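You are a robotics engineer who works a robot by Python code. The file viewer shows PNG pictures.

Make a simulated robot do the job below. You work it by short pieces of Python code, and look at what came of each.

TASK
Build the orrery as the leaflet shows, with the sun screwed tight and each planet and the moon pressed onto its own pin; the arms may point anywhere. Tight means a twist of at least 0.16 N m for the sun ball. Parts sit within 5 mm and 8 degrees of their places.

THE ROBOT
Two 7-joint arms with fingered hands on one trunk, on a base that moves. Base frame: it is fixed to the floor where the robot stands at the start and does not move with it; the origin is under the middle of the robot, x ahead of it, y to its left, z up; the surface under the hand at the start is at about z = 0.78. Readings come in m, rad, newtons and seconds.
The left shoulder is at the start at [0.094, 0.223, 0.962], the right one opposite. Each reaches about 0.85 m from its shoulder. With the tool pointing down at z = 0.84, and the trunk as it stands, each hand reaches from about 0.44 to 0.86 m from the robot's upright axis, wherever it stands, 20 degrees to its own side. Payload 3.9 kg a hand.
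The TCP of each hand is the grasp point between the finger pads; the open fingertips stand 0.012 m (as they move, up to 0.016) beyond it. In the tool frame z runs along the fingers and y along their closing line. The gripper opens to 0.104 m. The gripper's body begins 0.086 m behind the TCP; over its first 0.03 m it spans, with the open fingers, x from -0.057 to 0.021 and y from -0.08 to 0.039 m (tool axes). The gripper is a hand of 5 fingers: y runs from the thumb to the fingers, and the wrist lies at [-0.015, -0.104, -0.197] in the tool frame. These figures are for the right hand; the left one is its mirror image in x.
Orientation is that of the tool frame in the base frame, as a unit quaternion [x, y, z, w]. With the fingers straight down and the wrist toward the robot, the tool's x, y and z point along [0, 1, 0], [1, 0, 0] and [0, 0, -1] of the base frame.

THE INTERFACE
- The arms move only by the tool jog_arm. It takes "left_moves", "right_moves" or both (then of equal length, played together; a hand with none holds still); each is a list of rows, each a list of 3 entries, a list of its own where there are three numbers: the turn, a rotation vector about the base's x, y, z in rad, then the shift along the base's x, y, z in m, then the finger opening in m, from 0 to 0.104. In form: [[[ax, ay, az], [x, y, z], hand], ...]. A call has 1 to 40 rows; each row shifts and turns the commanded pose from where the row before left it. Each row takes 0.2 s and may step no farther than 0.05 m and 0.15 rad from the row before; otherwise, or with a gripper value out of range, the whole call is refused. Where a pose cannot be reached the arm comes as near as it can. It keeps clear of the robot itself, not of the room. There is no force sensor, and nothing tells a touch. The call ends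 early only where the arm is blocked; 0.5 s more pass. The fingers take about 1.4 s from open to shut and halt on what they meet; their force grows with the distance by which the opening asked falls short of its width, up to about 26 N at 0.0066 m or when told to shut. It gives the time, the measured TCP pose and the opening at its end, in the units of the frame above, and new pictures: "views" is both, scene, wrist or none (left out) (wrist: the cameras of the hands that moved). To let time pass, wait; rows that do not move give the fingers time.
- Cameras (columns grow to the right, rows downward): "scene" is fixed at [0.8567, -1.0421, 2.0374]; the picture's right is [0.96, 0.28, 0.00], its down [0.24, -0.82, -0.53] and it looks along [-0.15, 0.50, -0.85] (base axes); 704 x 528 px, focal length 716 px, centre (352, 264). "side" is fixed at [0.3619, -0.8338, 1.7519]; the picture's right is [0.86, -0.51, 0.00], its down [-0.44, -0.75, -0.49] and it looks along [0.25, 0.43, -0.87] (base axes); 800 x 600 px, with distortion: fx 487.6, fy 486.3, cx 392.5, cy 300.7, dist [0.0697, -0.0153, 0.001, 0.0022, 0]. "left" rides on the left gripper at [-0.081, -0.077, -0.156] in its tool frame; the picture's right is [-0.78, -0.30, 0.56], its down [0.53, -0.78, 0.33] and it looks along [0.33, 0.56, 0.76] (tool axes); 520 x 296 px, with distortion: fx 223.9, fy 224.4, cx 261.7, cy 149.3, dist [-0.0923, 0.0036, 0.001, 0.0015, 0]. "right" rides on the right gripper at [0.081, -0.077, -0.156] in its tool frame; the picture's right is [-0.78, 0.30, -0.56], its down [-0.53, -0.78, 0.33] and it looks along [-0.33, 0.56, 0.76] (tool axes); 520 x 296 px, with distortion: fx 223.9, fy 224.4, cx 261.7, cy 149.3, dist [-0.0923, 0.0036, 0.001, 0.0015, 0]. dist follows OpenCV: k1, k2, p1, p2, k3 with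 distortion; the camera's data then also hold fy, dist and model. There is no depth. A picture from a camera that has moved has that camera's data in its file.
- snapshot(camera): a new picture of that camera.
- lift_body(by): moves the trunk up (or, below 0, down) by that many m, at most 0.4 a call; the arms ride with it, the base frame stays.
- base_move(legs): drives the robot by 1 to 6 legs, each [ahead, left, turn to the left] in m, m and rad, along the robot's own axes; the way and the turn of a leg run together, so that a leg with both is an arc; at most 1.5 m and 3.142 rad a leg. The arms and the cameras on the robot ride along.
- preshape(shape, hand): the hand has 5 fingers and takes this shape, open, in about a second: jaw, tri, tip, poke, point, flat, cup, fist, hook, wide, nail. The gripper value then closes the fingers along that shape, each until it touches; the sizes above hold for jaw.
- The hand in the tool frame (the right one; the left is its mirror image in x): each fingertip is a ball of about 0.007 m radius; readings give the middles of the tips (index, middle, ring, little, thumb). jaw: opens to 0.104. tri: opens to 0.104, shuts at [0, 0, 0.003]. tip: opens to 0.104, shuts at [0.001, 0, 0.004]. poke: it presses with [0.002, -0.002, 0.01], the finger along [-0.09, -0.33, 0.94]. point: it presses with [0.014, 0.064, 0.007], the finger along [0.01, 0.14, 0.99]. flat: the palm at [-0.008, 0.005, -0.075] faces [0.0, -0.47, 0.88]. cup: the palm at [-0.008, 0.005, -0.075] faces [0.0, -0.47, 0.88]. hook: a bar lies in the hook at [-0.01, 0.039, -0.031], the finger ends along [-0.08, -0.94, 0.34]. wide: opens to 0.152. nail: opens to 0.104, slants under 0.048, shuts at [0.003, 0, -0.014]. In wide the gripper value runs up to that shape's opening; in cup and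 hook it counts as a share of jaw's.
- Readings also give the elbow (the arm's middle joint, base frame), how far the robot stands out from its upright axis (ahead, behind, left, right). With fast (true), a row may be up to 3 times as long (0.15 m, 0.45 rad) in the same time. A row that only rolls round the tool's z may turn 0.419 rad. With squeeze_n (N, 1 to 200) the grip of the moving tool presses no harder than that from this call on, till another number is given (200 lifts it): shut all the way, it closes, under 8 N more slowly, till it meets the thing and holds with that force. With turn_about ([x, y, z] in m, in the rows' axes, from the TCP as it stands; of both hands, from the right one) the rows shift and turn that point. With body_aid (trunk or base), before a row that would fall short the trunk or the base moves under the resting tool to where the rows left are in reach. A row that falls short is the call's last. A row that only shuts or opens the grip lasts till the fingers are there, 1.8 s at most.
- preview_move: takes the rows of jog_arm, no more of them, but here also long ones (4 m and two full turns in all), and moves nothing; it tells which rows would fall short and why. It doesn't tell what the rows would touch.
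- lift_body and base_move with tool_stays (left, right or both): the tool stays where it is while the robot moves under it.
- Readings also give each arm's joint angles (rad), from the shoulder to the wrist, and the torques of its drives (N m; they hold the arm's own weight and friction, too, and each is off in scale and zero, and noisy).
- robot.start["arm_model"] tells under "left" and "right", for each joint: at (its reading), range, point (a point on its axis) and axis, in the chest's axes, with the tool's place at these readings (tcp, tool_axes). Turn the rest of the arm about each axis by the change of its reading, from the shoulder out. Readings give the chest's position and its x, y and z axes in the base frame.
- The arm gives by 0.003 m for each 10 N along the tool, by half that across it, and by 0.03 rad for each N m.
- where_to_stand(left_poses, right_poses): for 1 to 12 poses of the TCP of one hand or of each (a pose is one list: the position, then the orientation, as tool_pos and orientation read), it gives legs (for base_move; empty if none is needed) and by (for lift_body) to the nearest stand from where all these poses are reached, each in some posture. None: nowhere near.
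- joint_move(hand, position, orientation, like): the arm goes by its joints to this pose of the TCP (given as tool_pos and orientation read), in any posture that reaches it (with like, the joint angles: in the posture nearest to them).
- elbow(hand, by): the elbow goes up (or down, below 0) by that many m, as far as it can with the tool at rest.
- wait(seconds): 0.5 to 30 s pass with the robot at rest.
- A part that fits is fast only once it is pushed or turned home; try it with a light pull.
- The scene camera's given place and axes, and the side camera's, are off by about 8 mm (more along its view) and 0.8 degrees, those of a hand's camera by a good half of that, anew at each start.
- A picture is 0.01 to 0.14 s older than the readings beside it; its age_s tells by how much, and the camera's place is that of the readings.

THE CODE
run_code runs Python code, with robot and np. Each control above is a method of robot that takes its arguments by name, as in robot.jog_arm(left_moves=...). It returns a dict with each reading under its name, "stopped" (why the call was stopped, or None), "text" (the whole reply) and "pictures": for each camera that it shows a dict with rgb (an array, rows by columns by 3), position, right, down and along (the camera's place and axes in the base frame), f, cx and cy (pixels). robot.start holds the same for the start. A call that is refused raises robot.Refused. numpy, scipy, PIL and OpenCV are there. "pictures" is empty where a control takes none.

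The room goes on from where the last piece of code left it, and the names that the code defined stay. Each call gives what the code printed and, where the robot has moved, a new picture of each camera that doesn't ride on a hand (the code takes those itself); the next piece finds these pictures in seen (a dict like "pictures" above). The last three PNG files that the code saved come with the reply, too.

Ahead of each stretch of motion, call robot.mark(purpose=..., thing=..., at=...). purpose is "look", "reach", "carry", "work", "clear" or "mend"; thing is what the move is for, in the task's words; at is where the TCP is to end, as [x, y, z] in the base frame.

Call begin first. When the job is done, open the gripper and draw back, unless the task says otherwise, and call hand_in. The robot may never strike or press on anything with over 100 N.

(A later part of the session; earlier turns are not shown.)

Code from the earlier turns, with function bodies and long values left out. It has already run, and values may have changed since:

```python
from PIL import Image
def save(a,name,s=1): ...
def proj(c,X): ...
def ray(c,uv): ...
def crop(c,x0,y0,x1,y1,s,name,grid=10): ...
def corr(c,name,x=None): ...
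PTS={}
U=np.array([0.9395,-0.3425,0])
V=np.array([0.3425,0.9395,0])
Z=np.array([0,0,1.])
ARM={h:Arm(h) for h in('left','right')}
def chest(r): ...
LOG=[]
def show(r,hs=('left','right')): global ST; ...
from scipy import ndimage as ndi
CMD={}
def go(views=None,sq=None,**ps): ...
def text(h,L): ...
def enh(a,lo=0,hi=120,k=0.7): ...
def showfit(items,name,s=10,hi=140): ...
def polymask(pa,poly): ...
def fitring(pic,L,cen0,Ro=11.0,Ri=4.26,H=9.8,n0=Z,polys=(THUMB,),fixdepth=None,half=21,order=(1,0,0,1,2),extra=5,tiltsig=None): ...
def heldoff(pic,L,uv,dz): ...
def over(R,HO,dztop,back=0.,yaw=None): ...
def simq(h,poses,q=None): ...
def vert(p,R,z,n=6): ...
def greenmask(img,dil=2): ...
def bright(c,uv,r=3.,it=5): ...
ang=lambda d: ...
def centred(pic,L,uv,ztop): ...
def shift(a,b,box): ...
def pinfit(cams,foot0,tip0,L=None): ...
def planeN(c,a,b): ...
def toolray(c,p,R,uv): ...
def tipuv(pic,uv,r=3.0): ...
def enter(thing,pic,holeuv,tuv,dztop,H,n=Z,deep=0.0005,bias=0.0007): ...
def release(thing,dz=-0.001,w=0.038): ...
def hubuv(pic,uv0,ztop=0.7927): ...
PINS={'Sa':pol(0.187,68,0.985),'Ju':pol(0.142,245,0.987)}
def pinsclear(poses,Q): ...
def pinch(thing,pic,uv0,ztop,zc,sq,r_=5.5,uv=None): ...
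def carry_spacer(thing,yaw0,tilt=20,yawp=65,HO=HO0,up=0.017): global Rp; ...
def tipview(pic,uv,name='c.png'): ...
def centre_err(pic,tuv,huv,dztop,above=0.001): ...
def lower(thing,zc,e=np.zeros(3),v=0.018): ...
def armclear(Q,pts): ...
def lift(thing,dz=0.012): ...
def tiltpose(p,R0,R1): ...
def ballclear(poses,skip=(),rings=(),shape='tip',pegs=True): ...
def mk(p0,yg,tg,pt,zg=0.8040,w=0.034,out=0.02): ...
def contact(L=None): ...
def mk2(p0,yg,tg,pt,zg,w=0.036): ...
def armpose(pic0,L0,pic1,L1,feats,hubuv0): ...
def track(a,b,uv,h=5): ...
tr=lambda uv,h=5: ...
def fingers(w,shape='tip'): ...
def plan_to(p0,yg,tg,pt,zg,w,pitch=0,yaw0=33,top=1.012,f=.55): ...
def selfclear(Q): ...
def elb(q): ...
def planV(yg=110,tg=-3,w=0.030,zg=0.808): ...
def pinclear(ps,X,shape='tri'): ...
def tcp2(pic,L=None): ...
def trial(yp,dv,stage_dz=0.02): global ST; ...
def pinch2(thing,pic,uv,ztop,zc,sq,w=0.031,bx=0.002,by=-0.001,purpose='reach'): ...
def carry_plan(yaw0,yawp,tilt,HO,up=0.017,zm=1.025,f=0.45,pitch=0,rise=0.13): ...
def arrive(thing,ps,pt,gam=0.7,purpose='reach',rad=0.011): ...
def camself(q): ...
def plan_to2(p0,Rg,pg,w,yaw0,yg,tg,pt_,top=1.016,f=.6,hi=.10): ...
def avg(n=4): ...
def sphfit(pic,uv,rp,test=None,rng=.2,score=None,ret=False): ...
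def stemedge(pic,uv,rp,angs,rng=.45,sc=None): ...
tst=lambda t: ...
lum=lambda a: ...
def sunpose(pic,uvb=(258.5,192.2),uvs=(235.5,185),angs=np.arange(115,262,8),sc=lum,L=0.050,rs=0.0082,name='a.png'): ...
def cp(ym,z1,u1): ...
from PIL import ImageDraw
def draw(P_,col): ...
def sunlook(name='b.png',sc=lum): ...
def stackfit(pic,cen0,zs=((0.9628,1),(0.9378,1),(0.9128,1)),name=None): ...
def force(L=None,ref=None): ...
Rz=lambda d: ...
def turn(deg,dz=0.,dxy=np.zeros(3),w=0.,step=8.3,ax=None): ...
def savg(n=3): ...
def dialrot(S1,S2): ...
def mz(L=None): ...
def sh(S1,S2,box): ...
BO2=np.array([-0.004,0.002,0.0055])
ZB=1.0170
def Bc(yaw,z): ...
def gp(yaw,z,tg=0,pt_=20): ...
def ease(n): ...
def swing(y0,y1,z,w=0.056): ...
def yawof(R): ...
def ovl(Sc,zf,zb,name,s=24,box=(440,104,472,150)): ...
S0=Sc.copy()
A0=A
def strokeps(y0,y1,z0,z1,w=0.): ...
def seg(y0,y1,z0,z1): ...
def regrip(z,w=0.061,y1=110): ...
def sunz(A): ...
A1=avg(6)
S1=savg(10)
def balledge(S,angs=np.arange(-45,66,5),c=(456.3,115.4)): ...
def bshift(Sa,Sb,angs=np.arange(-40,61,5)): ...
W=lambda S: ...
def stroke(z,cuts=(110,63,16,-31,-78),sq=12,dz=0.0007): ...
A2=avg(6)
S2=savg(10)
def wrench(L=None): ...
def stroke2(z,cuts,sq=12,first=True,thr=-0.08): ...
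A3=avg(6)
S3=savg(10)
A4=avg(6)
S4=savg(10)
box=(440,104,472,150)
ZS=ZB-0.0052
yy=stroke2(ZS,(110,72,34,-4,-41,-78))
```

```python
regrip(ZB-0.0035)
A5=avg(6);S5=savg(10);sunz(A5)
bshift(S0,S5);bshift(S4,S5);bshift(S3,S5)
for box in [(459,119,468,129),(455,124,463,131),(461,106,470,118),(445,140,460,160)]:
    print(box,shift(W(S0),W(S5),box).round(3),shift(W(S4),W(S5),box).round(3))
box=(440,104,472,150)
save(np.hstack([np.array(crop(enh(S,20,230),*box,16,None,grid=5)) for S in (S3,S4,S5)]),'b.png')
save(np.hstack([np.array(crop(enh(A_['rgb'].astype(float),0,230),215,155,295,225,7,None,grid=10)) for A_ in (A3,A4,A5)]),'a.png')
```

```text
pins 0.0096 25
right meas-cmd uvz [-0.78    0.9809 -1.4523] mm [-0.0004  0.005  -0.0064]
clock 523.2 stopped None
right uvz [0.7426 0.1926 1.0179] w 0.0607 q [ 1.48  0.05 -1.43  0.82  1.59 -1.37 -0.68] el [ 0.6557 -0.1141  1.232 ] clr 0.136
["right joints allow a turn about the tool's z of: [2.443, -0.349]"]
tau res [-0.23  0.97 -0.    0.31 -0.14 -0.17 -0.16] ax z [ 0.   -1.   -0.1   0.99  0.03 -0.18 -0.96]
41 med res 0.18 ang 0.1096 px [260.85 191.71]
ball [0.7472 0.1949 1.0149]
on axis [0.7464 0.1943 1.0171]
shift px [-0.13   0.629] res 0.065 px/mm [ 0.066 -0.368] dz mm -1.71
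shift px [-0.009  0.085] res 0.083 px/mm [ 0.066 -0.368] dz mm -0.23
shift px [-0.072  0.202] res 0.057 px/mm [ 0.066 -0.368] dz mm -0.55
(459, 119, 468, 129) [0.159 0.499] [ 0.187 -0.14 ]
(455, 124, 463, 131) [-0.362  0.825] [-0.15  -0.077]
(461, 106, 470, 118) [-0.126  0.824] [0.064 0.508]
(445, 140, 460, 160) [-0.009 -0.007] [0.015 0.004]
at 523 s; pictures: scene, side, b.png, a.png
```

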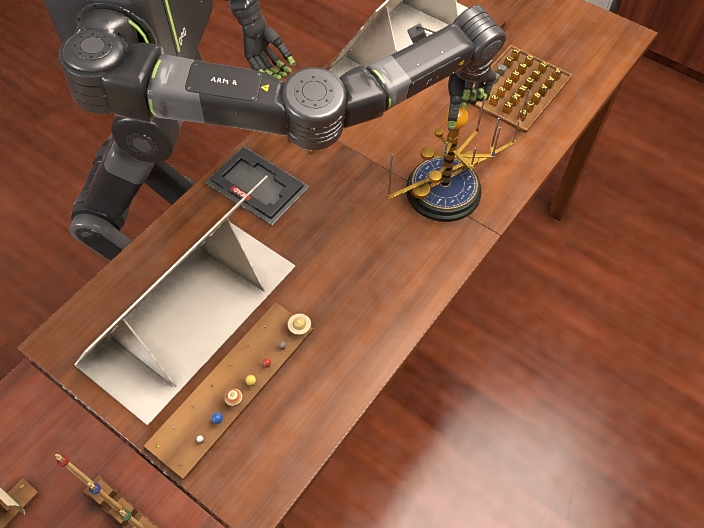

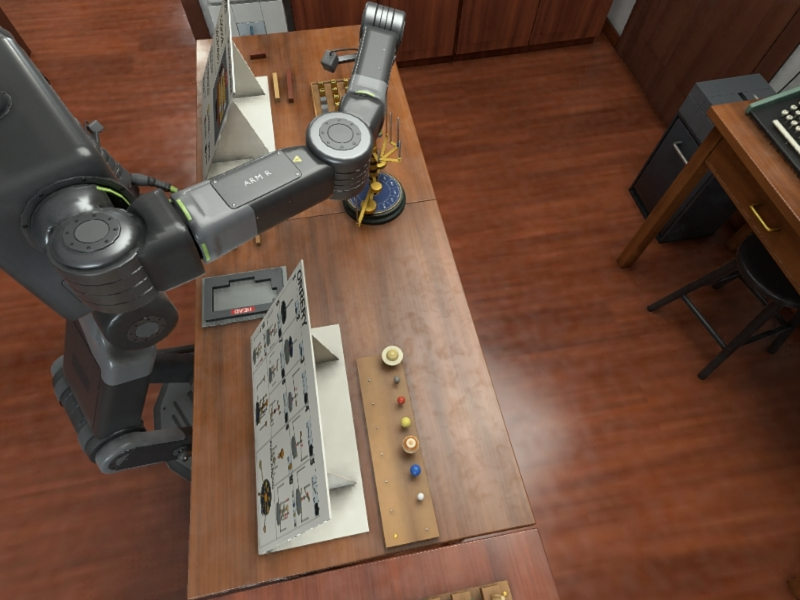

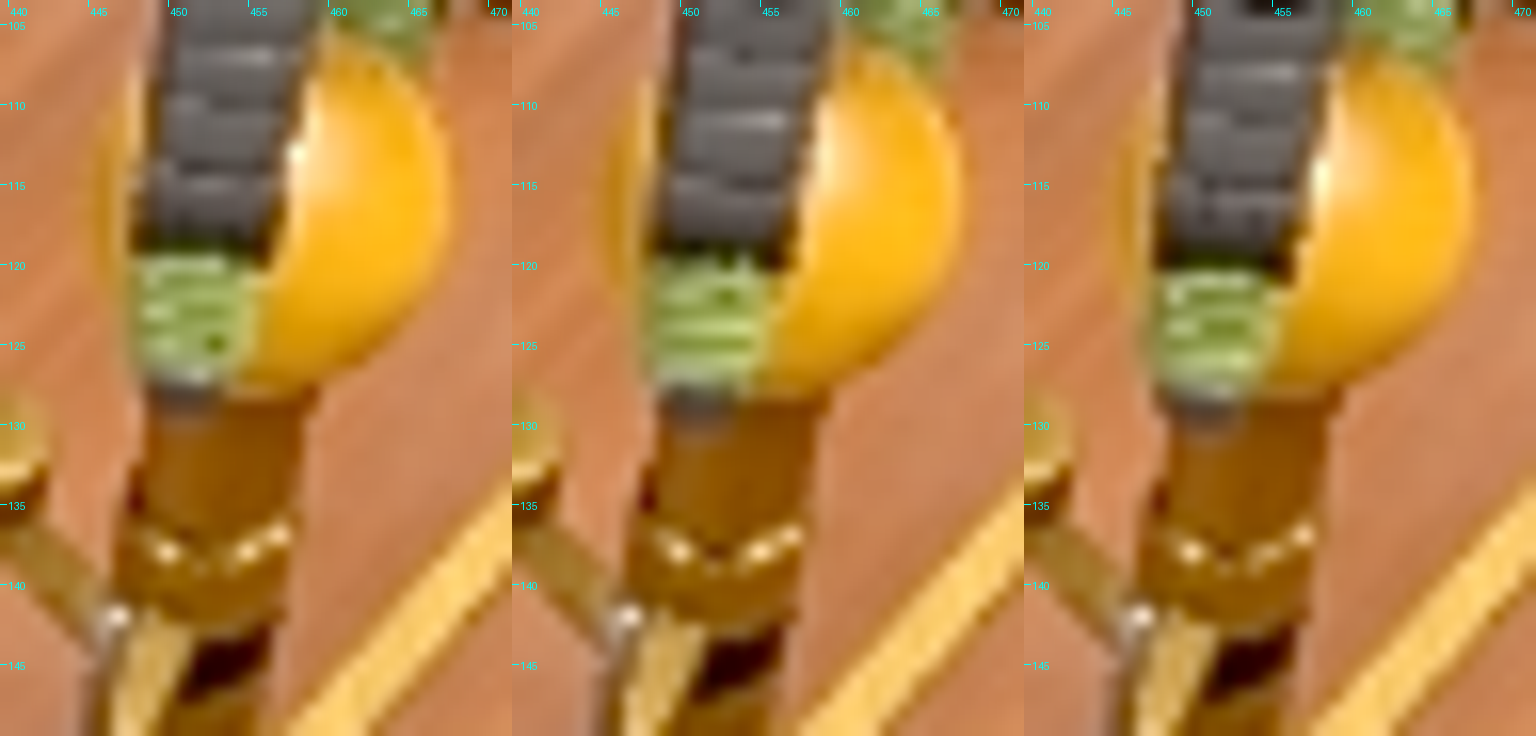

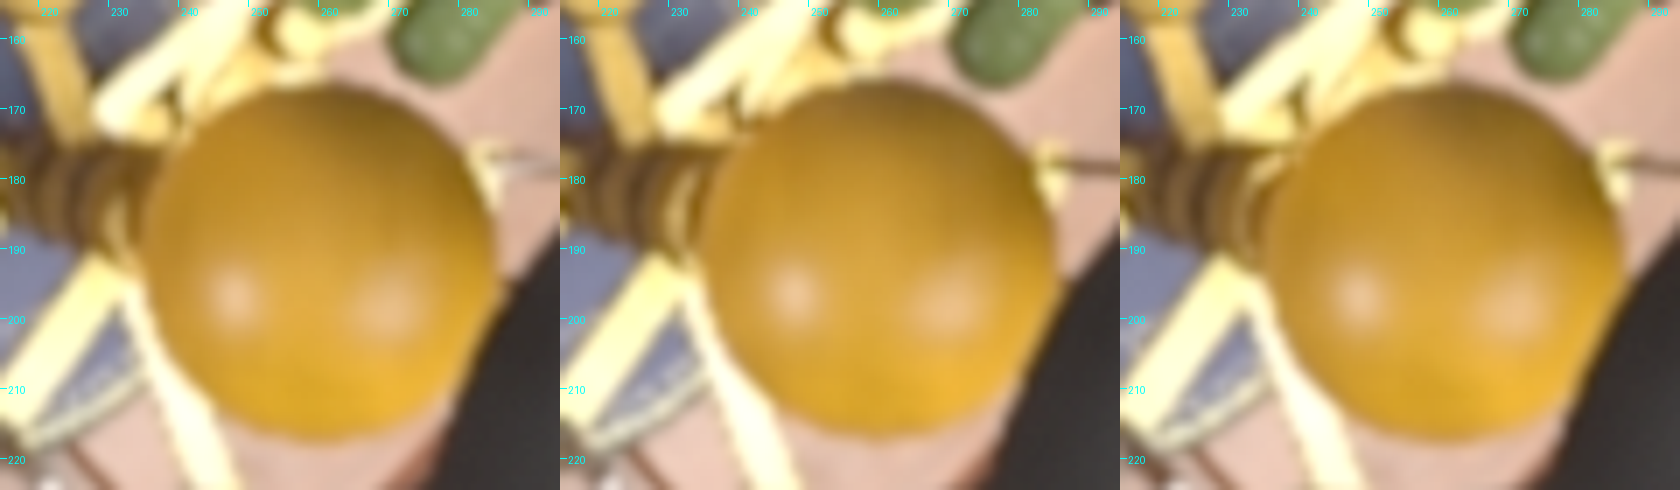

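```python
As=[A0,A1,A2,A3,A4,A5];cen=[(259.64,190.49),(260.27,191.24),(259.69,192.06),(260.16,191.71),(260.1,191.18),(260.85,191.71)]
yy_,xx_=np.mgrid[-28:28:0.2,-28:28:0.2]
Bs=np.array([[ndi.map_coordinates(A_['rgb'][...,k].astype(float),[yy_+c[1],xx_+c[0]],order=3) for k in range(3)] for A_,c in zip(As,cen)]).transpose(0,2,3,1)
m=(np.hypot(xx_,yy_)<24)
Ls=np.log(Bs[...,:2].sum(-1));Ls-=Ls[:,m].mean(1)[:,None,None];D=Ls-Ls.mean(0)
im=np.clip(128+D*1200,0,255)*m
save(np.vstack([np.hstack(im[:3]),np.hstack(im[3:])]).astype(np.uint8),'a.png',1.6)
print(np.corrcoef(D[:,m]).round(2))
```

```text
[[ 1.   -0.24 -0.22 -0.48  0.25 -0.62]
 [-0.24  1.   -0.3  -0.03  0.01 -0.07]
 [-0.22 -0.3   1.    0.14 -0.45 -0.15]
 [-0.48 -0.03  0.14  1.   -0.65  0.2 ]
 [ 0.25  0.01 -0.45 -0.65  1.   -0.29]
 [-0.62 -0.07 -0.15  0.2  -0.29  1.  ]]
at 523 s; pictures: a.png
```

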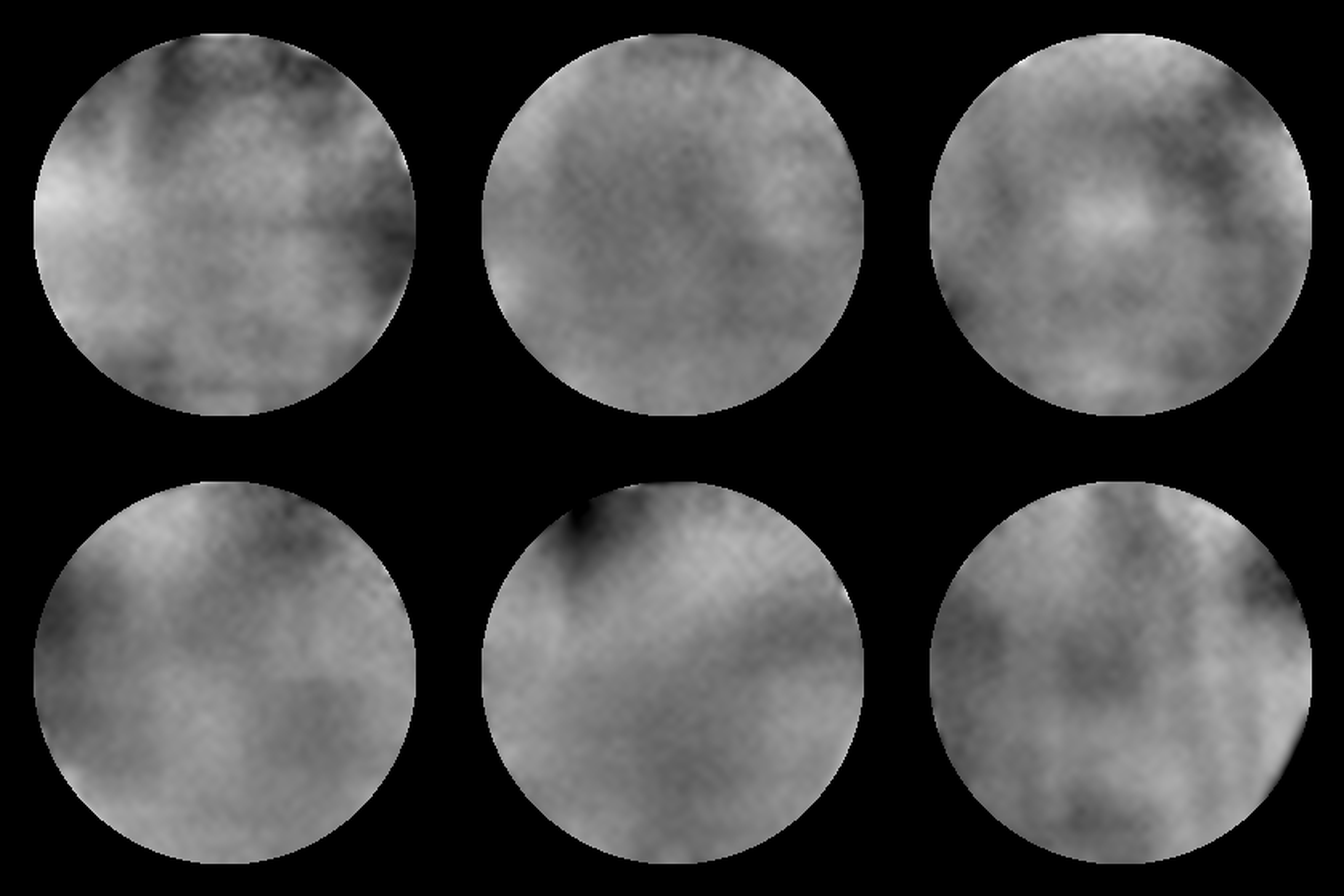

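```python
A5b=avg(6);As2=As+[A5b];cen2=cen+[cen[-1]]
pol_=np.radians(np.arange(6,56,2.));lon=np.radians(np.arange(0,360,2.))
N=np.stack([np.sin(pol_)[:,None]*np.cos(lon),np.sin(pol_)[:,None]*np.sin(lon),np.cos(pol_)[:,None]+0*lon],-1)
def unwrap(A_,c_):
    c=corr(A_,'right');d=np.array(ray(c,c_)).ravel()[-3:];d/=np.linalg.norm(d);X=c['position']+d*0.193
    uv=proj(c,(X+0.021*N).reshape(-1,3));L=np.log(A_['rgb'][...,:2].astype(float).sum(-1))
    return ndi.map_coordinates(ndi.gaussian_filter(L,.7),uv.T[::-1],order=3).reshape(N.shape[:2])
Uw=np.array([unwrap(a,c) for a,c in zip(As2,cen2)]);Uw-=Uw.mean((1,2))[:,None,None];Dd=Uw-Uw[:6].mean(0);Dd-=Dd.mean(2,keepdims=True)
wt=np.sin(pol_)[:,None]
def cc(i,j):
    c=np.array([(np.roll(Dd[i],-k,1)*Dd[j]*wt).sum() for k in range(180)])/np.sqrt((Dd[i]**2*wt).sum()*(Dd[j]**2*wt).sum());return int(c.argmax()*2),c.max().round(2)
for i in range(6): print(i,[cc(i,j) for j in range(i+1,7)])
```

```text
0 [(264, 0.26), (304, 0.48), (280, 0.27), (356, 0.43), (40, 0.27), (40, 0.27)]
1 [(90, 0.3), (56, 0.39), (106, 0.32), (54, 0.5), (56, 0.5)]
2 [(336, 0.44), (52, 0.56), (96, 0.34), (96, 0.34)]
3 [(74, 0.43), (120, 0.48), (120, 0.48)]
4 [(254, 0.22), (254, 0.22)]
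5 [(0, 1.0)]
at 523 s; pictures: none, as the robot has not moved
```

```python
ZS=ZB-0.0055
yy=stroke2(ZS,(110,72,34,-4,-41,-78));print(yy)
if yy is None:
    regrip(ZB-0.0038);A6=avg(6);S6=savg(10);sunz(A6);bshift(S0,S6);bshift(S5,S6)
    box=(440,104,472,150)
    save(np.hstack([np.array(crop(enh(S,20,230),*box,16,None,grid=5)) for S in (S4,S5,S6)]),'b.png')
```

```text
right meas-cmd uvz [-1.2052  3.7218 -0.7523] mm [ 0.0019  0.0037 -0.0075]
clock 526.1 stopped None
right uvz [0.7418 0.1977 1.0166] w 0.0346 q [ 1.48  0.11 -1.49  0.98  1.43 -1.28  0.1 ] el [ 0.6654 -0.1323  1.2369] clr 0.140
["right joints allow a turn about the tool's z of: [1.571, -0.524]"]
yaw 72 W [ 0.32  1.3   1.95 -0.01  0.03 -0.16] dial (-0.0, 0.99)
right meas-cmd uvz [0.9474 1.9161 0.2477] mm [ 0.0039  0.0038 -0.0101]
clock 527.9 stopped None
right uvz [0.7452 0.1978 1.0176] w 0.0339 q [ 1.5   0.11 -1.54  1.04  1.27 -1.35  0.86] el [ 0.6629 -0.1289  1.2473] clr 0.149
["right joints allow a turn about the tool's z of: [0.873, -1.222]"]
yaw 34 W [ 3.54  0.46  1.42 -0.11 -0.02 -0.17] dial (-0.0, 0.99)
right meas-cmd uvz [ 1.2373  2.5668 -0.2523] mm [ 0.0008 -0.0055 -0.0077]
clock 529.5 stopped None
right uvz [0.7477 0.1989 1.0171] w 0.0355 q [ 1.51  0.06 -1.56  1.01  1.21 -1.52  1.53] el [ 0.6542 -0.1165  1.2467] clr 0.148
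["right joints allow a turn about the tool's z of: [0.524, -2.094]"]
yaw -4 W [ 2.55  0.14  0.97 -0.09 -0.06 -0.18] dial (-0.0, 0.99)
right meas-cmd uvz [ 1.3078  1.5252 -0.7523] mm [-0.0064 -0.006  -0.0091]
clock 531.0 stopped None
right uvz [0.7498 0.1967 1.0166] w 0.0353 q [ 1.49 -0.03 -1.53  0.86  1.22 -1.7   2.09] el [ 0.6395 -0.0864  1.2451] clr 0.148
["right joints allow a turn about the tool's z of: [0.349, -2.967]"]
yaw -41 W [ 2.79 -1.16  1.39 -0.12 -0.08 -0.16] dial (-0.0, 0.99)
right meas-cmd uvz [ 1.916  -0.0872 -0.7523] mm [-0.0046 -0.0077 -0.0093]
clock 532.7 stopped None
right uvz [0.7513 0.1927 1.0166] w 0.0349 q [ 1.49 -0.13 -1.51  0.66  1.31 -1.81  2.63] el [ 0.6203 -0.0624  1.2449] clr 0.151
["right joints allow a turn about the tool's z of: [0.175, -4.189]"]
yaw -78 W [ 1.59 -1.72  1.57 -0.08 -0.02 -0.2 ] dial (-0.0, 0.99)
None
pins 0.0093 25
right meas-cmd uvz [ 0.9189  2.4517 -1.4523] mm [-0.0016  0.0084 -0.0091]
clock 539.3 stopped None
right uvz [0.7443 0.1941 1.0176] w 0.0601 q [ 1.49  0.05 -1.47  0.8   1.64 -1.35 -0.69] el [ 0.6544 -0.1124  1.2381] clr 0.140
["right joints allow a turn about the tool's z of: [2.269, -0.175]"]
tau res [-0.74  0.64  0.15  0.23 -0.05 -0.13 -0.18] ax z [ 0.   -1.   -0.08  0.99  0.01 -0.19 -0.96]
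41 med res 0.16 ang 0.1094 px [259.6  191.27]
ball [0.7474 0.1941 1.0138]
on axis [0.7468 0.1937 1.0154]
shift px [-0.104  0.628] res 0.118 px/mm [ 0.066 -0.368] dz mm -1.71
shift px [ 0.026 -0.001] res 0.138 px/mm [ 0.066 -0.368] dz mm 0.0
at 539 s; pictures: scene, side, b.png
```

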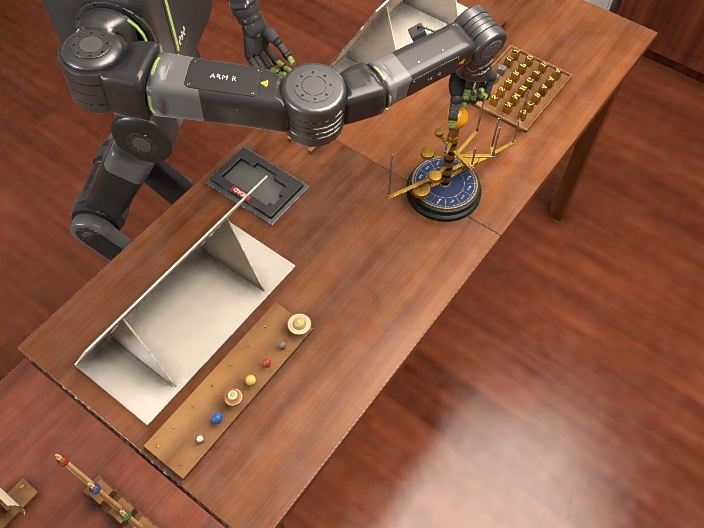

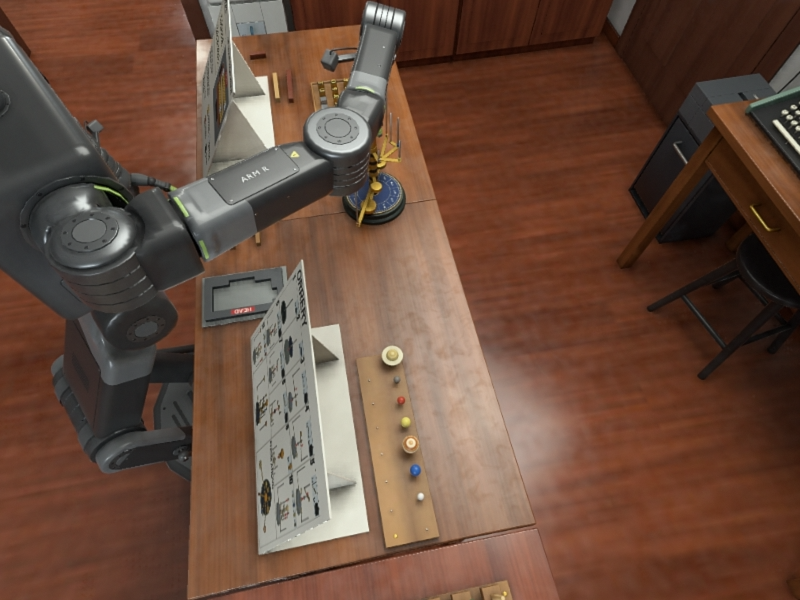

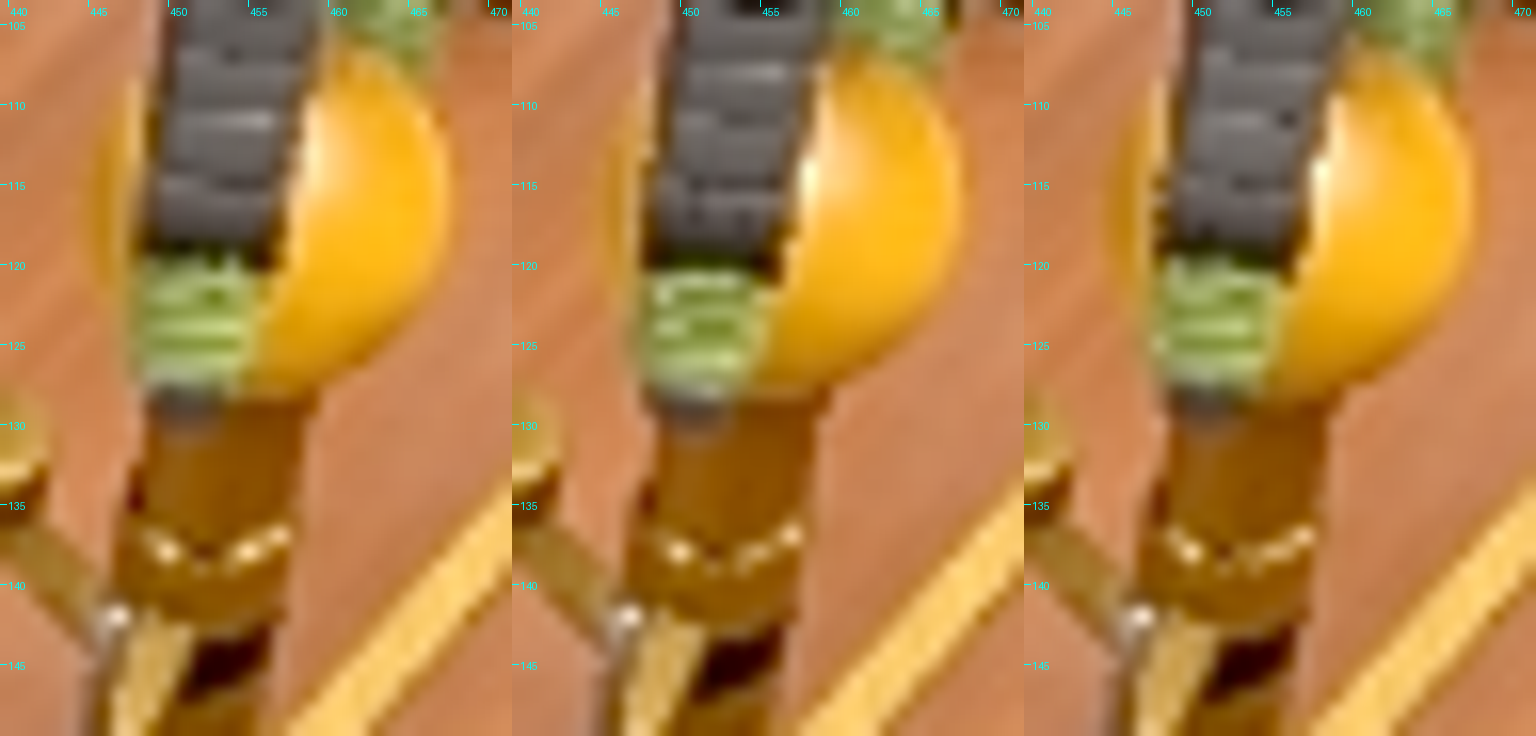

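```python
Ss=[S0,S1,S2,S3,S4,S5,S6]
angs=np.arange(-45,66,5)
E=np.array([balledge(S,angs) for S in Ss]);print(angs);print((E-E[0]).round(2))
for S in Ss:
    print('G',S[125:131,455:460,1].mean(1).round(0),'B diag',np.round([S[y,x,2] for y,x in [(127,461),(126,462),(126,463),(125,463),(125,464),(124,464),(124,465),(123,465),(123,466),(122,466),(110,466),(109,465),(111,467)]]))
save(np.hstack([np.array(Image.fromarray(enh(S,20,230)[104:145,444:470]).resize((26*8,41*8),Image.NEAREST)) for S in Ss]),'b.png')
```

```text
[-45 -40 -35 -30 -25 -20 -15 -10  -5   0   5  10  15  20  25  30  35  40  45  50  55  60  65]
[[ 0.    0.    0.    0.    0.    0.    0.    0.    0.    0.    0.    0.    0.    0.    0.    0.    0.    0.    0.    0.    0.    0.    0.  ]
 [-0.16  0.07 -0.04 -0.04 -0.01 -0.03 -0.11 -0.05 -0.01 -0.01  0.03  0.03  0.03  0.06  0.05  0.01  0.02 -0.    0.04  0.04  0.07  0.07  0.07]
 [-0.35 -0.12 -0.27 -0.05 -0.18 -0.09 -0.1  -0.07 -0.01 -0.07 -0.01 -0.03 -0.01  0.03  0.06  0.06  0.11  0.08  0.16  0.22  0.31  0.18  0.18]
 [-0.52 -0.25 -0.37 -0.23 -0.38 -0.11 -0.17 -0.05 -0.06 -0.08  0.01 -0.03  0.04  0.1   0.13  0.12  0.16  0.17  0.22  0.31  0.4   0.39  0.34]
 [-0.59 -0.38 -0.36 -0.26 -0.63 -0.12 -0.23 -0.23 -0.22 -0.17 -0.07 -0.03  0.01  0.07  0.14  0.13  0.2   0.21  0.28  0.33  0.44  0.52  0.39]
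 [-0.64 -0.39 -0.57 -0.42 -0.56 -0.39 -0.22 -0.19 -0.22 -0.1  -0.01  0.03  0.04  0.14  0.21  0.18  0.24  0.23  0.31  0.38  0.45  0.48  0.31]
 [-0.74 -0.52 -0.63 -0.04 -0.23 -0.19 -0.24 -0.22 -0.28 -0.26 -0.13 -0.06 -0.01  0.13  0.2   0.19  0.26  0.24  0.42  0.45  0.56  0.61  0.46]]
G [112.  93.  80.  50.  55.  63.] B diag [67. 47. 68. 40. 64. 36. 64. 37. 62. 49. 59. 47. 54.]
G [124. 111.  90.  57.  53.  65.] B diag [63. 42. 66. 37. 62. 37. 64. 38. 61. 48. 55. 49. 48.]
G [118. 108.  89.  66.  53.  62.] B diag [50. 38. 64. 26. 54. 27. 56. 34. 60. 42. 53. 60. 54.]
G [122. 110.  89.  76.  53.  63.] B diag [48. 24. 56. 24. 49. 27. 54. 33. 58. 44. 55. 57. 39.]
G [126. 119.  95.  80.  52.  59.] B diag [41. 20. 48. 22. 46. 25. 48. 33. 53. 44. 50. 47. 31.]
G [114. 102.  84.  75.  52.  62.] B diag [39. 23. 50. 26. 44. 30. 47. 36. 52. 45. 50. 47. 40.]
G [116. 106.  88.  73.  56.  61.] B diag [18. 20. 38. 22. 39. 27. 41. 36. 54. 44. 34. 50. 34.]
at 539 s; pictures: b.png
```

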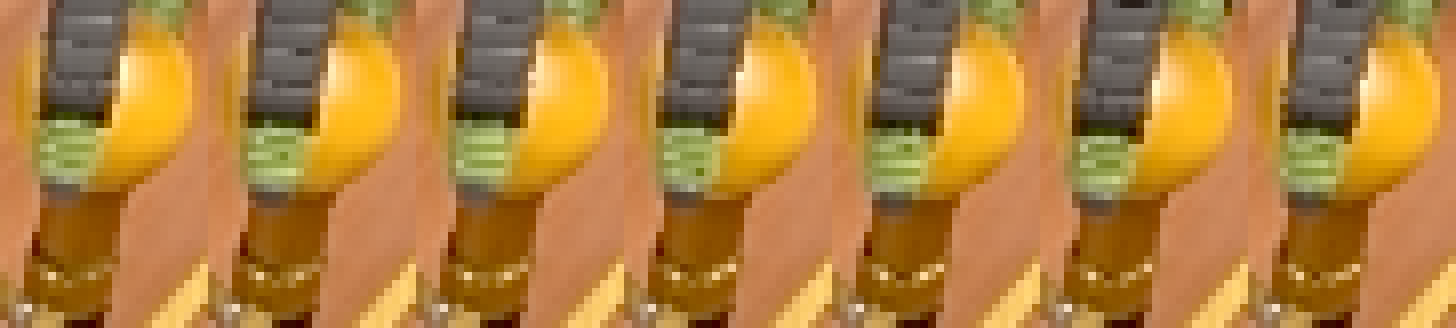

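```python
HP=[]
def stroke3(z,cuts,sq=12,thr=-0.08):
    p,R,_=CMD['right']
    robot.mark(purpose='work',thing='sun ball (screw tight)',at=[float(x) for x in gp(cuts[-1],z)[0]])
    r=go(right=[(p,R,0.0)],sq=sq);HP.append(avg(2));print('closed W',wrench().round(2));z0=(p+R@BO2)[2]
    for y0,y1 in zip(cuts,cuts[1:]):
        r=go(right=strokeps(y0,y1,z0,z),sq=sq);z0=z;x=wrench();HP.append(avg(2));a=dialrot(S0,savg());print('yaw',y1,'W',x.round(2),'dial',a)
        if abs(a[0])>1.5 or x[5]>thr: return y1
ZS=ZB-0.006
yy=stroke3(ZS,(110,72,34,-4,-41,-78),sq=15);print(yy)
ims=[np.array(crop(enh(A_['rgb'].astype(float),0,230),225,130,325,250,4,None,grid=10)) for A_ in HP[-6:]]
while len(ims)<6: ims.append(ims[0]*0)
save(np.vstack([np.hstack(ims[:3]),np.hstack(ims[3:])]),'a.png')
```

```text
right meas-cmd uvz [ 1.192   2.8706 -1.7523] mm [-0.0003  0.0106 -0.0114]
clock 540.8 stopped None
right uvz [0.7446 0.1945 1.0173] w 0.0358 q [ 1.49  0.05 -1.47  0.8   1.64 -1.35 -0.69] el [ 0.6544 -0.1124  1.2381] clr 0.140
["right joints allow a turn about the tool's z of: [2.269, -0.349]"]
closed W [ 0.25  1.32  1.06 -0.    0.03 -0.19]
right meas-cmd uvz [ 0.8548  2.4505 -0.2523] mm [ 0.0058  0.0038 -0.0077]
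clock 542.4 stopped None
right uvz [0.7439 0.1965 1.0166] w 0.0331 q [ 1.5   0.12 -1.54  0.98  1.48 -1.25  0.11] el [ 0.6646 -0.1306  1.2444] clr 0.146
["right joints allow a turn about the tool's z of: [1.571, -0.698]"]
yaw 72 W [ 3.1   0.55  3.21 -0.02 -0.02 -0.18] dial (0.0, 0.99)
right meas-cmd uvz [ 1.0178 -0.6127  0.8477] mm [ 0.0076 -0.004  -0.0115]
clock 544.1 stopped None
right uvz [0.7453 0.1953 1.0177] w 0.0332 q [ 1.54  0.12 -1.62  1.06  1.34 -1.31  0.88] el [ 0.6664 -0.1341  1.2537] clr 0.152
["right joints allow a turn about the tool's z of: [0.873, -1.222]"]
yaw 34 W [ 2.57 -2.22  1.56 -0.07 -0.03 -0.18] dial (-0.0, 0.99)
right meas-cmd uvz [ 0.8037 -0.0393  0.5477] mm [ 0.0044 -0.0066 -0.0123]
clock 545.7 stopped None
right uvz [0.7472 0.1963 1.0174] w 0.0335 q [ 1.59  0.06 -1.67  1.02  1.33 -1.48  1.55] el [ 0.656  -0.1159  1.2615] clr 0.152
["right joints allow a turn about the tool's z of: [0.524, -2.094]"]
yaw -4 W [-1.39 -3.73  2.19 -0.11 -0.05 -0.17] dial (-0.0, 0.99)
right meas-cmd uvz [0.3947 0.2344 0.1477] mm [ 0.     -0.0083 -0.0122]
clock 547.3 stopped None
right uvz [0.7489 0.1954 1.017 ] w 0.0331 q [ 1.56 -0.02 -1.62  0.89  1.34 -1.68  2.12] el [ 0.6436 -0.0919  1.2506] clr 0.149
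["right joints allow a turn about the tool's z of: [0.349, -2.967]"]
yaw -41 W [-0.64 -3.16  2.34 -0.1  -0.01 -0.09] dial (-0.0, 0.99)
right meas-cmd uvz [ 1.9239  0.7672 -0.1523] mm [-0.002  -0.0095  0.0045]
clock 548.8 stopped None
right uvz [0.7513 0.1935 1.0167] w 0.0327 q [ 1.54 -0.11 -1.58  0.69  1.4  -1.8   2.64] el [ 0.6245 -0.0673  1.2484] clr 0.147
["right joints allow a turn about the tool's z of: [0.175, -4.189]"]
yaw -78 W [ 2.93 -1.66  2.08 -0.08 -0.06  0.13] dial (-0.0, 0.99)
-78
at 549 s; pictures: scene, side, a.png
```

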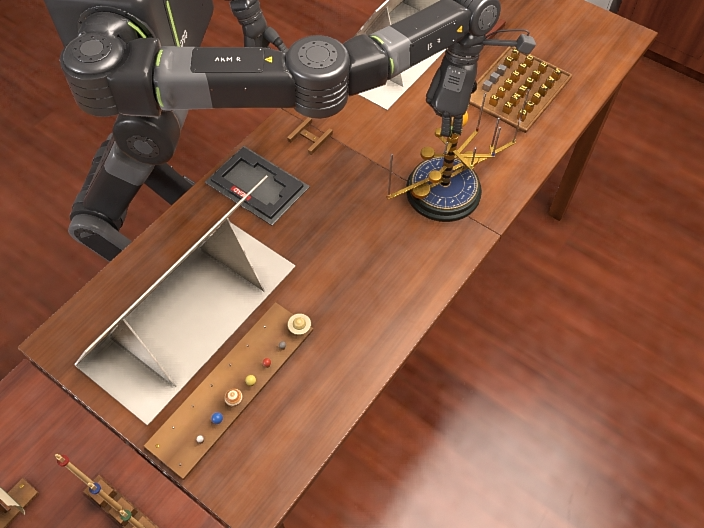

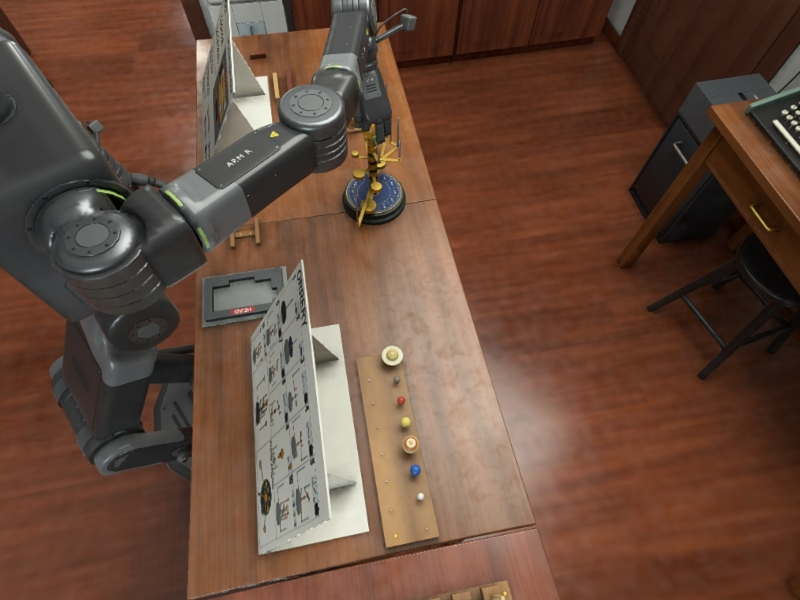

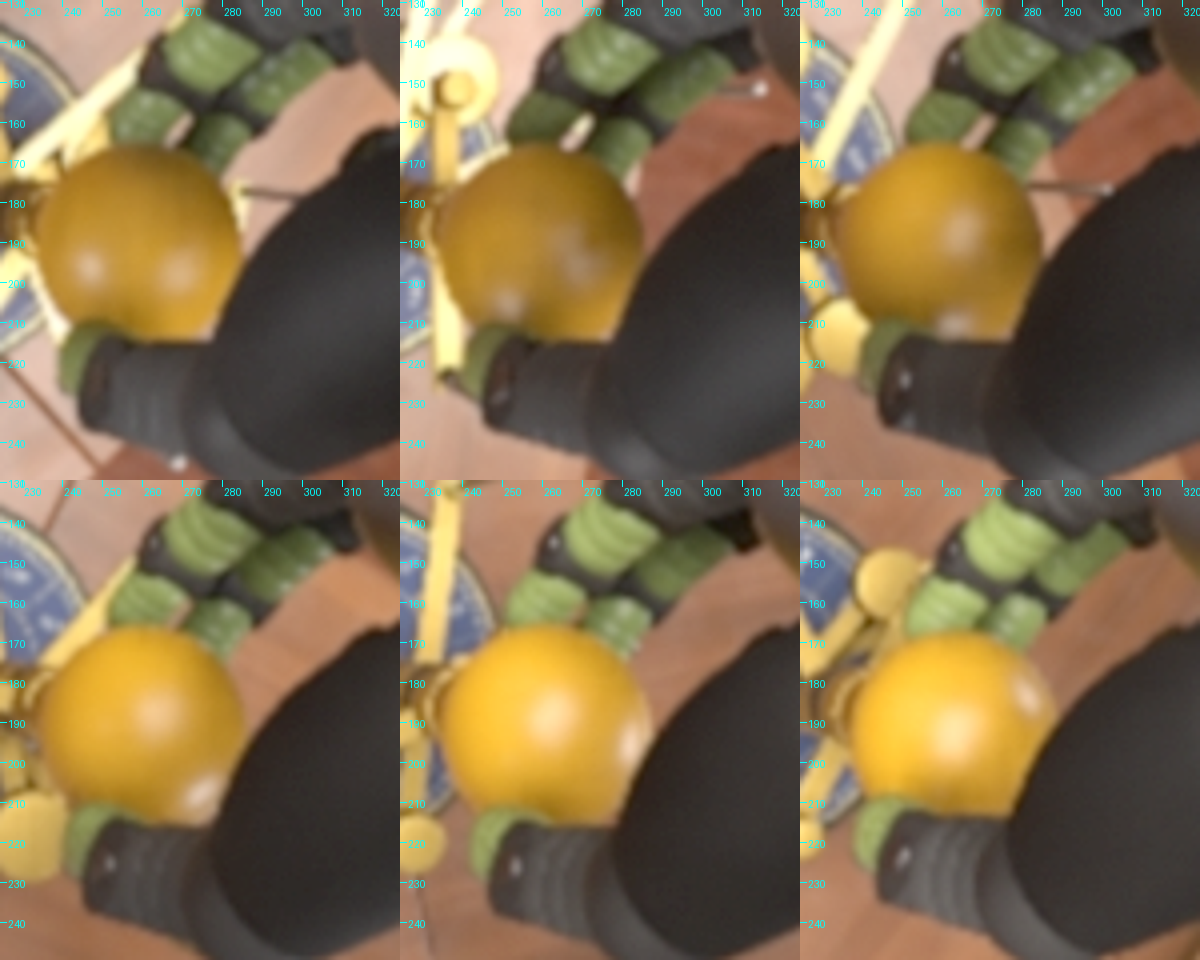

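```python
L1=LOG[-1];r=robot.wait(seconds=0.5);show(r,['right']);L2=LOG[-1];print(wrench(L1).round(2),wrench(L2).round(2))
p,R,_=CMD['right']
robot.mark(purpose='clear',thing='sun ball',at=[float(x) for x in p])
r=go(right=[(p,R,0.061)]);L3=LOG[-1];print(wrench(L3).round(2))
tk=[k for k in L3 if 'right' in k and 'torq' in k][0]
for L in (L1,L2,L3): print(np.round(L[tk],3),np.round(L['right_joint angles'],4))
A7=avg(6);save(A7['rgb'],'a.png',2);S7=savg(6)
save(np.hstack([np.array(crop(enh(S,20,230),420,95,510,185,8,None,grid=10)) for S in (S0,S7)]),'b.png')
```

```text
clock 549.3 stopped None
right uvz [0.7512 0.1935 1.0166] w 0.0328 q [ 1.54 -0.11 -1.58  0.69  1.4  -1.8   2.64] el [ 0.6245 -0.0673  1.2484] clr 0.147
[ 2.93 -1.66  2.08 -0.08 -0.06  0.13] [ 3.35 -1.52  2.28 -0.15 -0.07  0.08]
right meas-cmd uvz [-1.2038  1.7557 -0.6523] mm [ 0.0005 -0.0029 -0.0047]
clock 550.8 stopped None
right uvz [0.7482 0.1945 1.0162] w 0.0614 q [ 1.54 -0.12 -1.58  0.68  1.41 -1.8   2.64] el [ 0.6246 -0.0653  1.2444] clr 0.146
["right joints allow a turn about the tool's z of: [0.175, -4.189]"]
[-2.13 -0.22  1.15 -0.01  0.03 -0.31]
[14.62 -1.93  6.86  0.7   1.05 -0.59  0.08] [ 1.543 -0.113 -1.578  0.689  1.403 -1.801  2.639]
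[14.58 -1.1   6.6   1.32  1.24 -0.59  0.02] [ 1.543 -0.113 -1.578  0.689  1.401 -1.801  2.639]
[16.36 -0.11  6.03  0.37 -0.28 -0.14 -0.1 ] [ 1.541 -0.117 -1.576  0.682  1.407 -1.805  2.641]
at 551 s; pictures: scene, side, a.png, b.png
```

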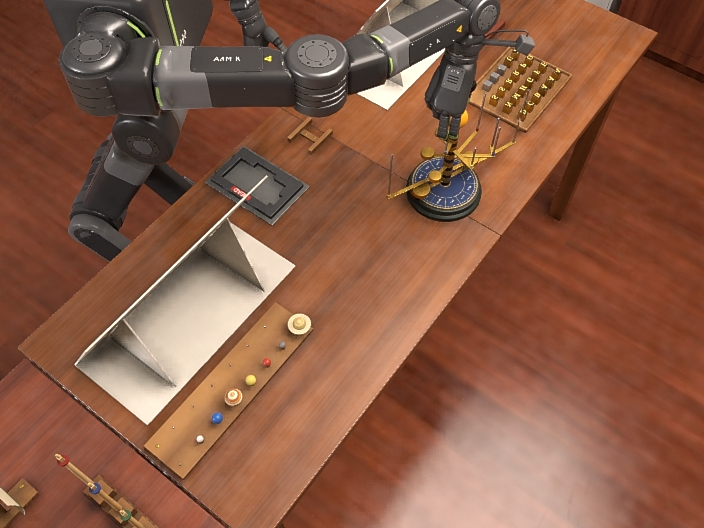

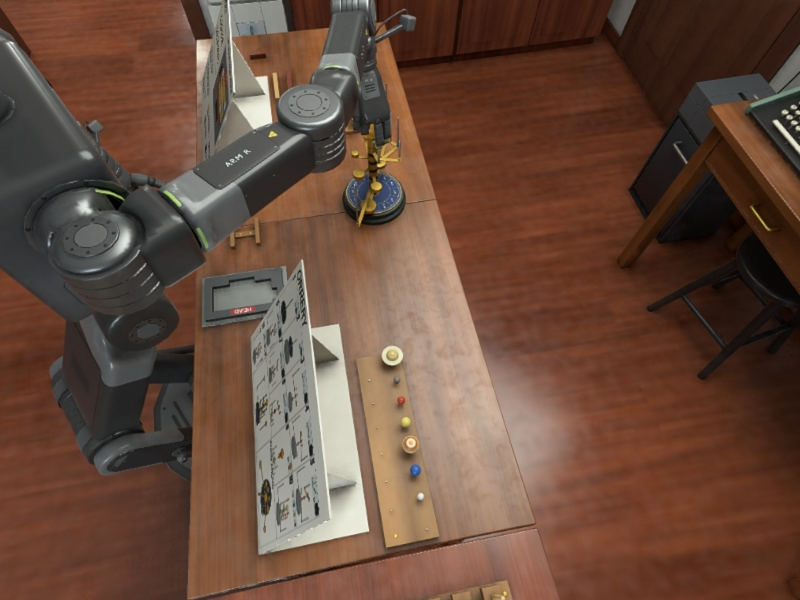

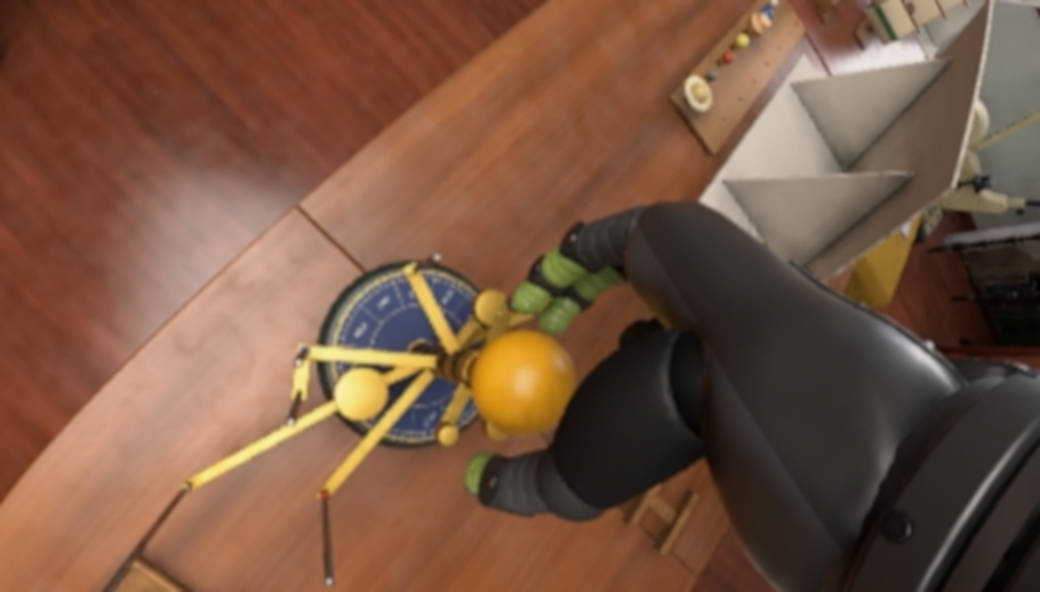

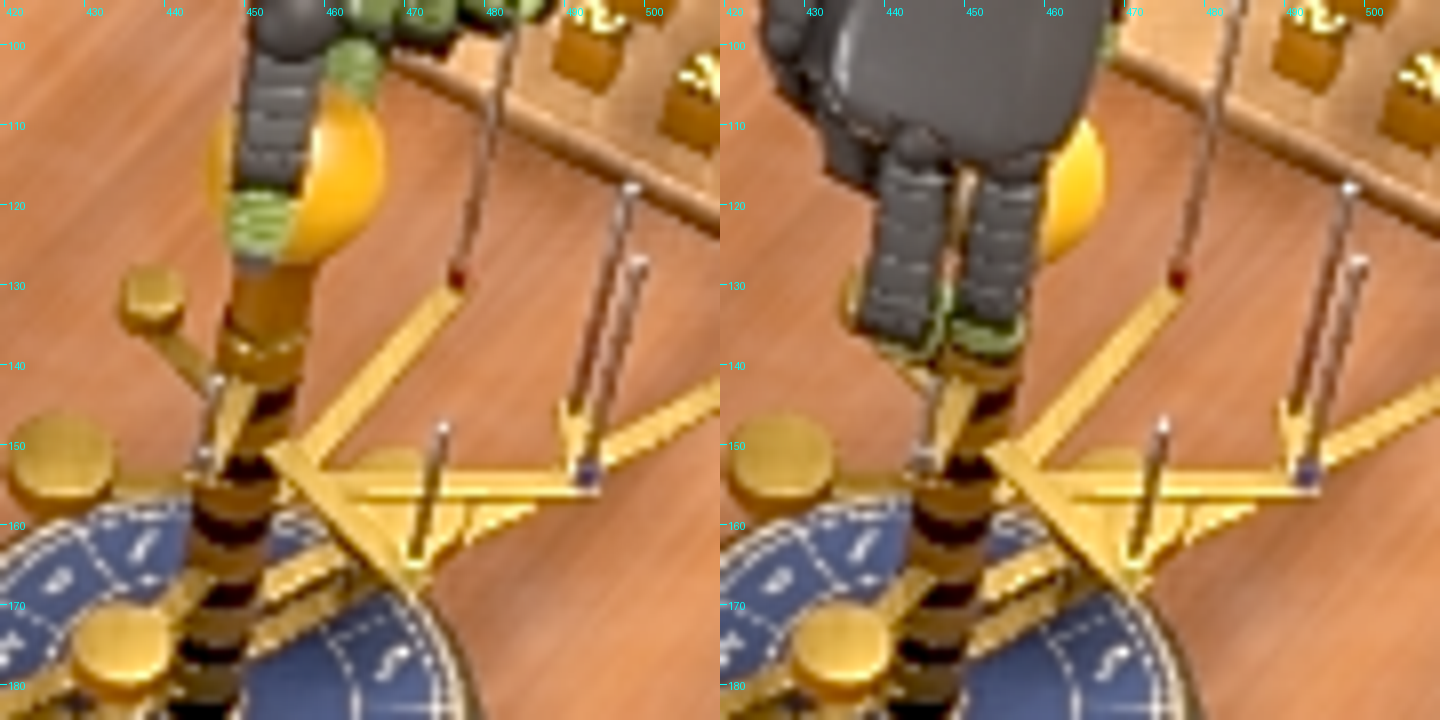

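```python
base_=[L for L in LOG[-70:] if abs(L['right_joint angles'][6]-2.63)<0.03 and L['right_width']<0.04 and L['clock']<548]
print(len(base_));Db=np.array([text('right',L) for L in base_]);Dt=np.array([text('right',L) for L in (L1,L2)])
print(Db.round(2),Dt.round(2),text('right',L3).round(2),sep='\n');sd=Db.std(0,ddof=1);print('sd',sd.round(3))
t,R,pts,ax=ARM['right'].fk(np.array(L1['right_joint angles']),chest(L1));c=np.r_[PTS['ptop'][:2],1.014]
J=np.r_[np.cross(ax,c-pts).T,ax.T];A_=J.T;Mb=np.c_[U,V,Z];A_=np.c_[A_[:,:3]@Mb,A_[:,3:]@Mb];print(A_.round(3))
d=Dt.mean(0)-Db.mean(0);print(d.round(2));w=1/(np.maximum(sd,[.5,.5,.4,.25,.15,.15,.04])*np.sqrt(1/2+1/6))
for pm in (0.05,0.1,0.2):
    reg=np.diag([.05,.05,.05,1/pm,1/pm,.1]);M_=np.vstack([-A_*w[:,None],reg]);x=np.linalg.lstsq(M_,np.r_[d*w,np.zeros(6)],rcond=None)[0];C=np.linalg.inv(M_.T@M_)
    print(pm,x.round(2),np.sqrt(np.diag(C)).round(2),(d+A_@x).round(2))
```

```text
6
[[-1.46 -0.74  2.21  0.13  0.19  0.77 -0.04]
 [ 0.65 -0.69  3.56  0.4   0.05  0.86  0.01]
 [-2.68 -1.48  1.68  0.24  0.8   0.46 -0.16]
 [-1.13 -0.59  2.52  0.48  0.4   0.49 -0.03]
 [-2.27 -1.45  2.42  0.23  0.44  0.78  0.  ]
 [-1.84 -1.18  2.27  1.29  0.97  0.25 -0.13]]
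[[-2.53 -1.81  2.62  0.63  1.24 -0.    0.12]
 [-2.57 -0.98  2.36  1.26  1.43 -0.    0.06]]
[-0.79  0.01  1.83  0.29 -0.1   0.45 -0.06]
sd [1.17  0.399 0.618 0.426 0.351 0.238 0.07 ]
[[ 0.213  0.116  0.554  0.471 -0.882  0.004]
 [ 0.465 -0.388 -0.005 -0.025 -0.017 -1.   ]
 [-0.124  0.188  0.163  0.823  0.567 -0.03 ]
 [-0.264  0.128  0.002  0.021  0.023  1.   ]
 [-0.216  0.061 -0.028  0.275  0.961 -0.028]
 [ 0.064  0.216 -0.02   0.951 -0.267  0.154]
 [ 0.039 -0.004  0.004  0.074 -0.287 -0.955]]
[-1.09 -0.37  0.05  0.48  0.86 -0.61  0.15]
0.05 [ 3.46  1.82  0.48 -0.   -0.01  0.3 ] [0.75 0.74 1.48 0.05 0.05 0.07] [ 0.12  0.23  0.03  0.1   0.19  0.04 -0.  ]
0.1 [ 3.46  1.85  0.47 -0.02 -0.02  0.3 ] [0.77 0.81 1.48 0.1  0.1  0.07] [ 0.13  0.22  0.01  0.1   0.18  0.04 -0.  ]
0.2 [ 3.47  1.93  0.45 -0.05 -0.05  0.3 ] [0.87 1.02 1.48 0.19 0.17 0.08] [ 0.14  0.19 -0.02  0.12  0.14  0.03 -0.  ]
at 551 s; pictures: none, as the robot has not moved
```

```python
PP=HP[-6:]+[A7]
rows=[]
names=['Me','Ve','Ea','Mo','Ma','Ju','Sa']
for k in names:
    row=[]
    for P_ in PP:
        c=corr(P_,'right');uv=proj(c,PINS[k])[0];x,y=int(round(uv[0])),int(round(uv[1]))
        a=np.pad(P_['rgb'],((40,40),(40,40),(0,0)))
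        if -20<x<540 and -20<y<316:
            im=Image.fromarray(a[y+40-14:y+40+14,x+40-14:x+40+14]).resize((168,168),Image.BICUBIC);dr=ImageDraw.Draw(im);dr.text((2,2),f'{k} {x},{y}',fill=(0,255,255));X_=(uv-[x,y]+14.5)*6;dr.ellipse([X_[0]-2,X_[1]-2,X_[0]+2,X_[1]+2],outline=(0,255,0));row.append(np.array(im))
        else: row.append(np.zeros((168,168,3),np.uint8))
    rows.append(np.hstack(row))
save(np.vstack(rows),'a.png')
```

```text
at 551 s; pictures: a.png
```

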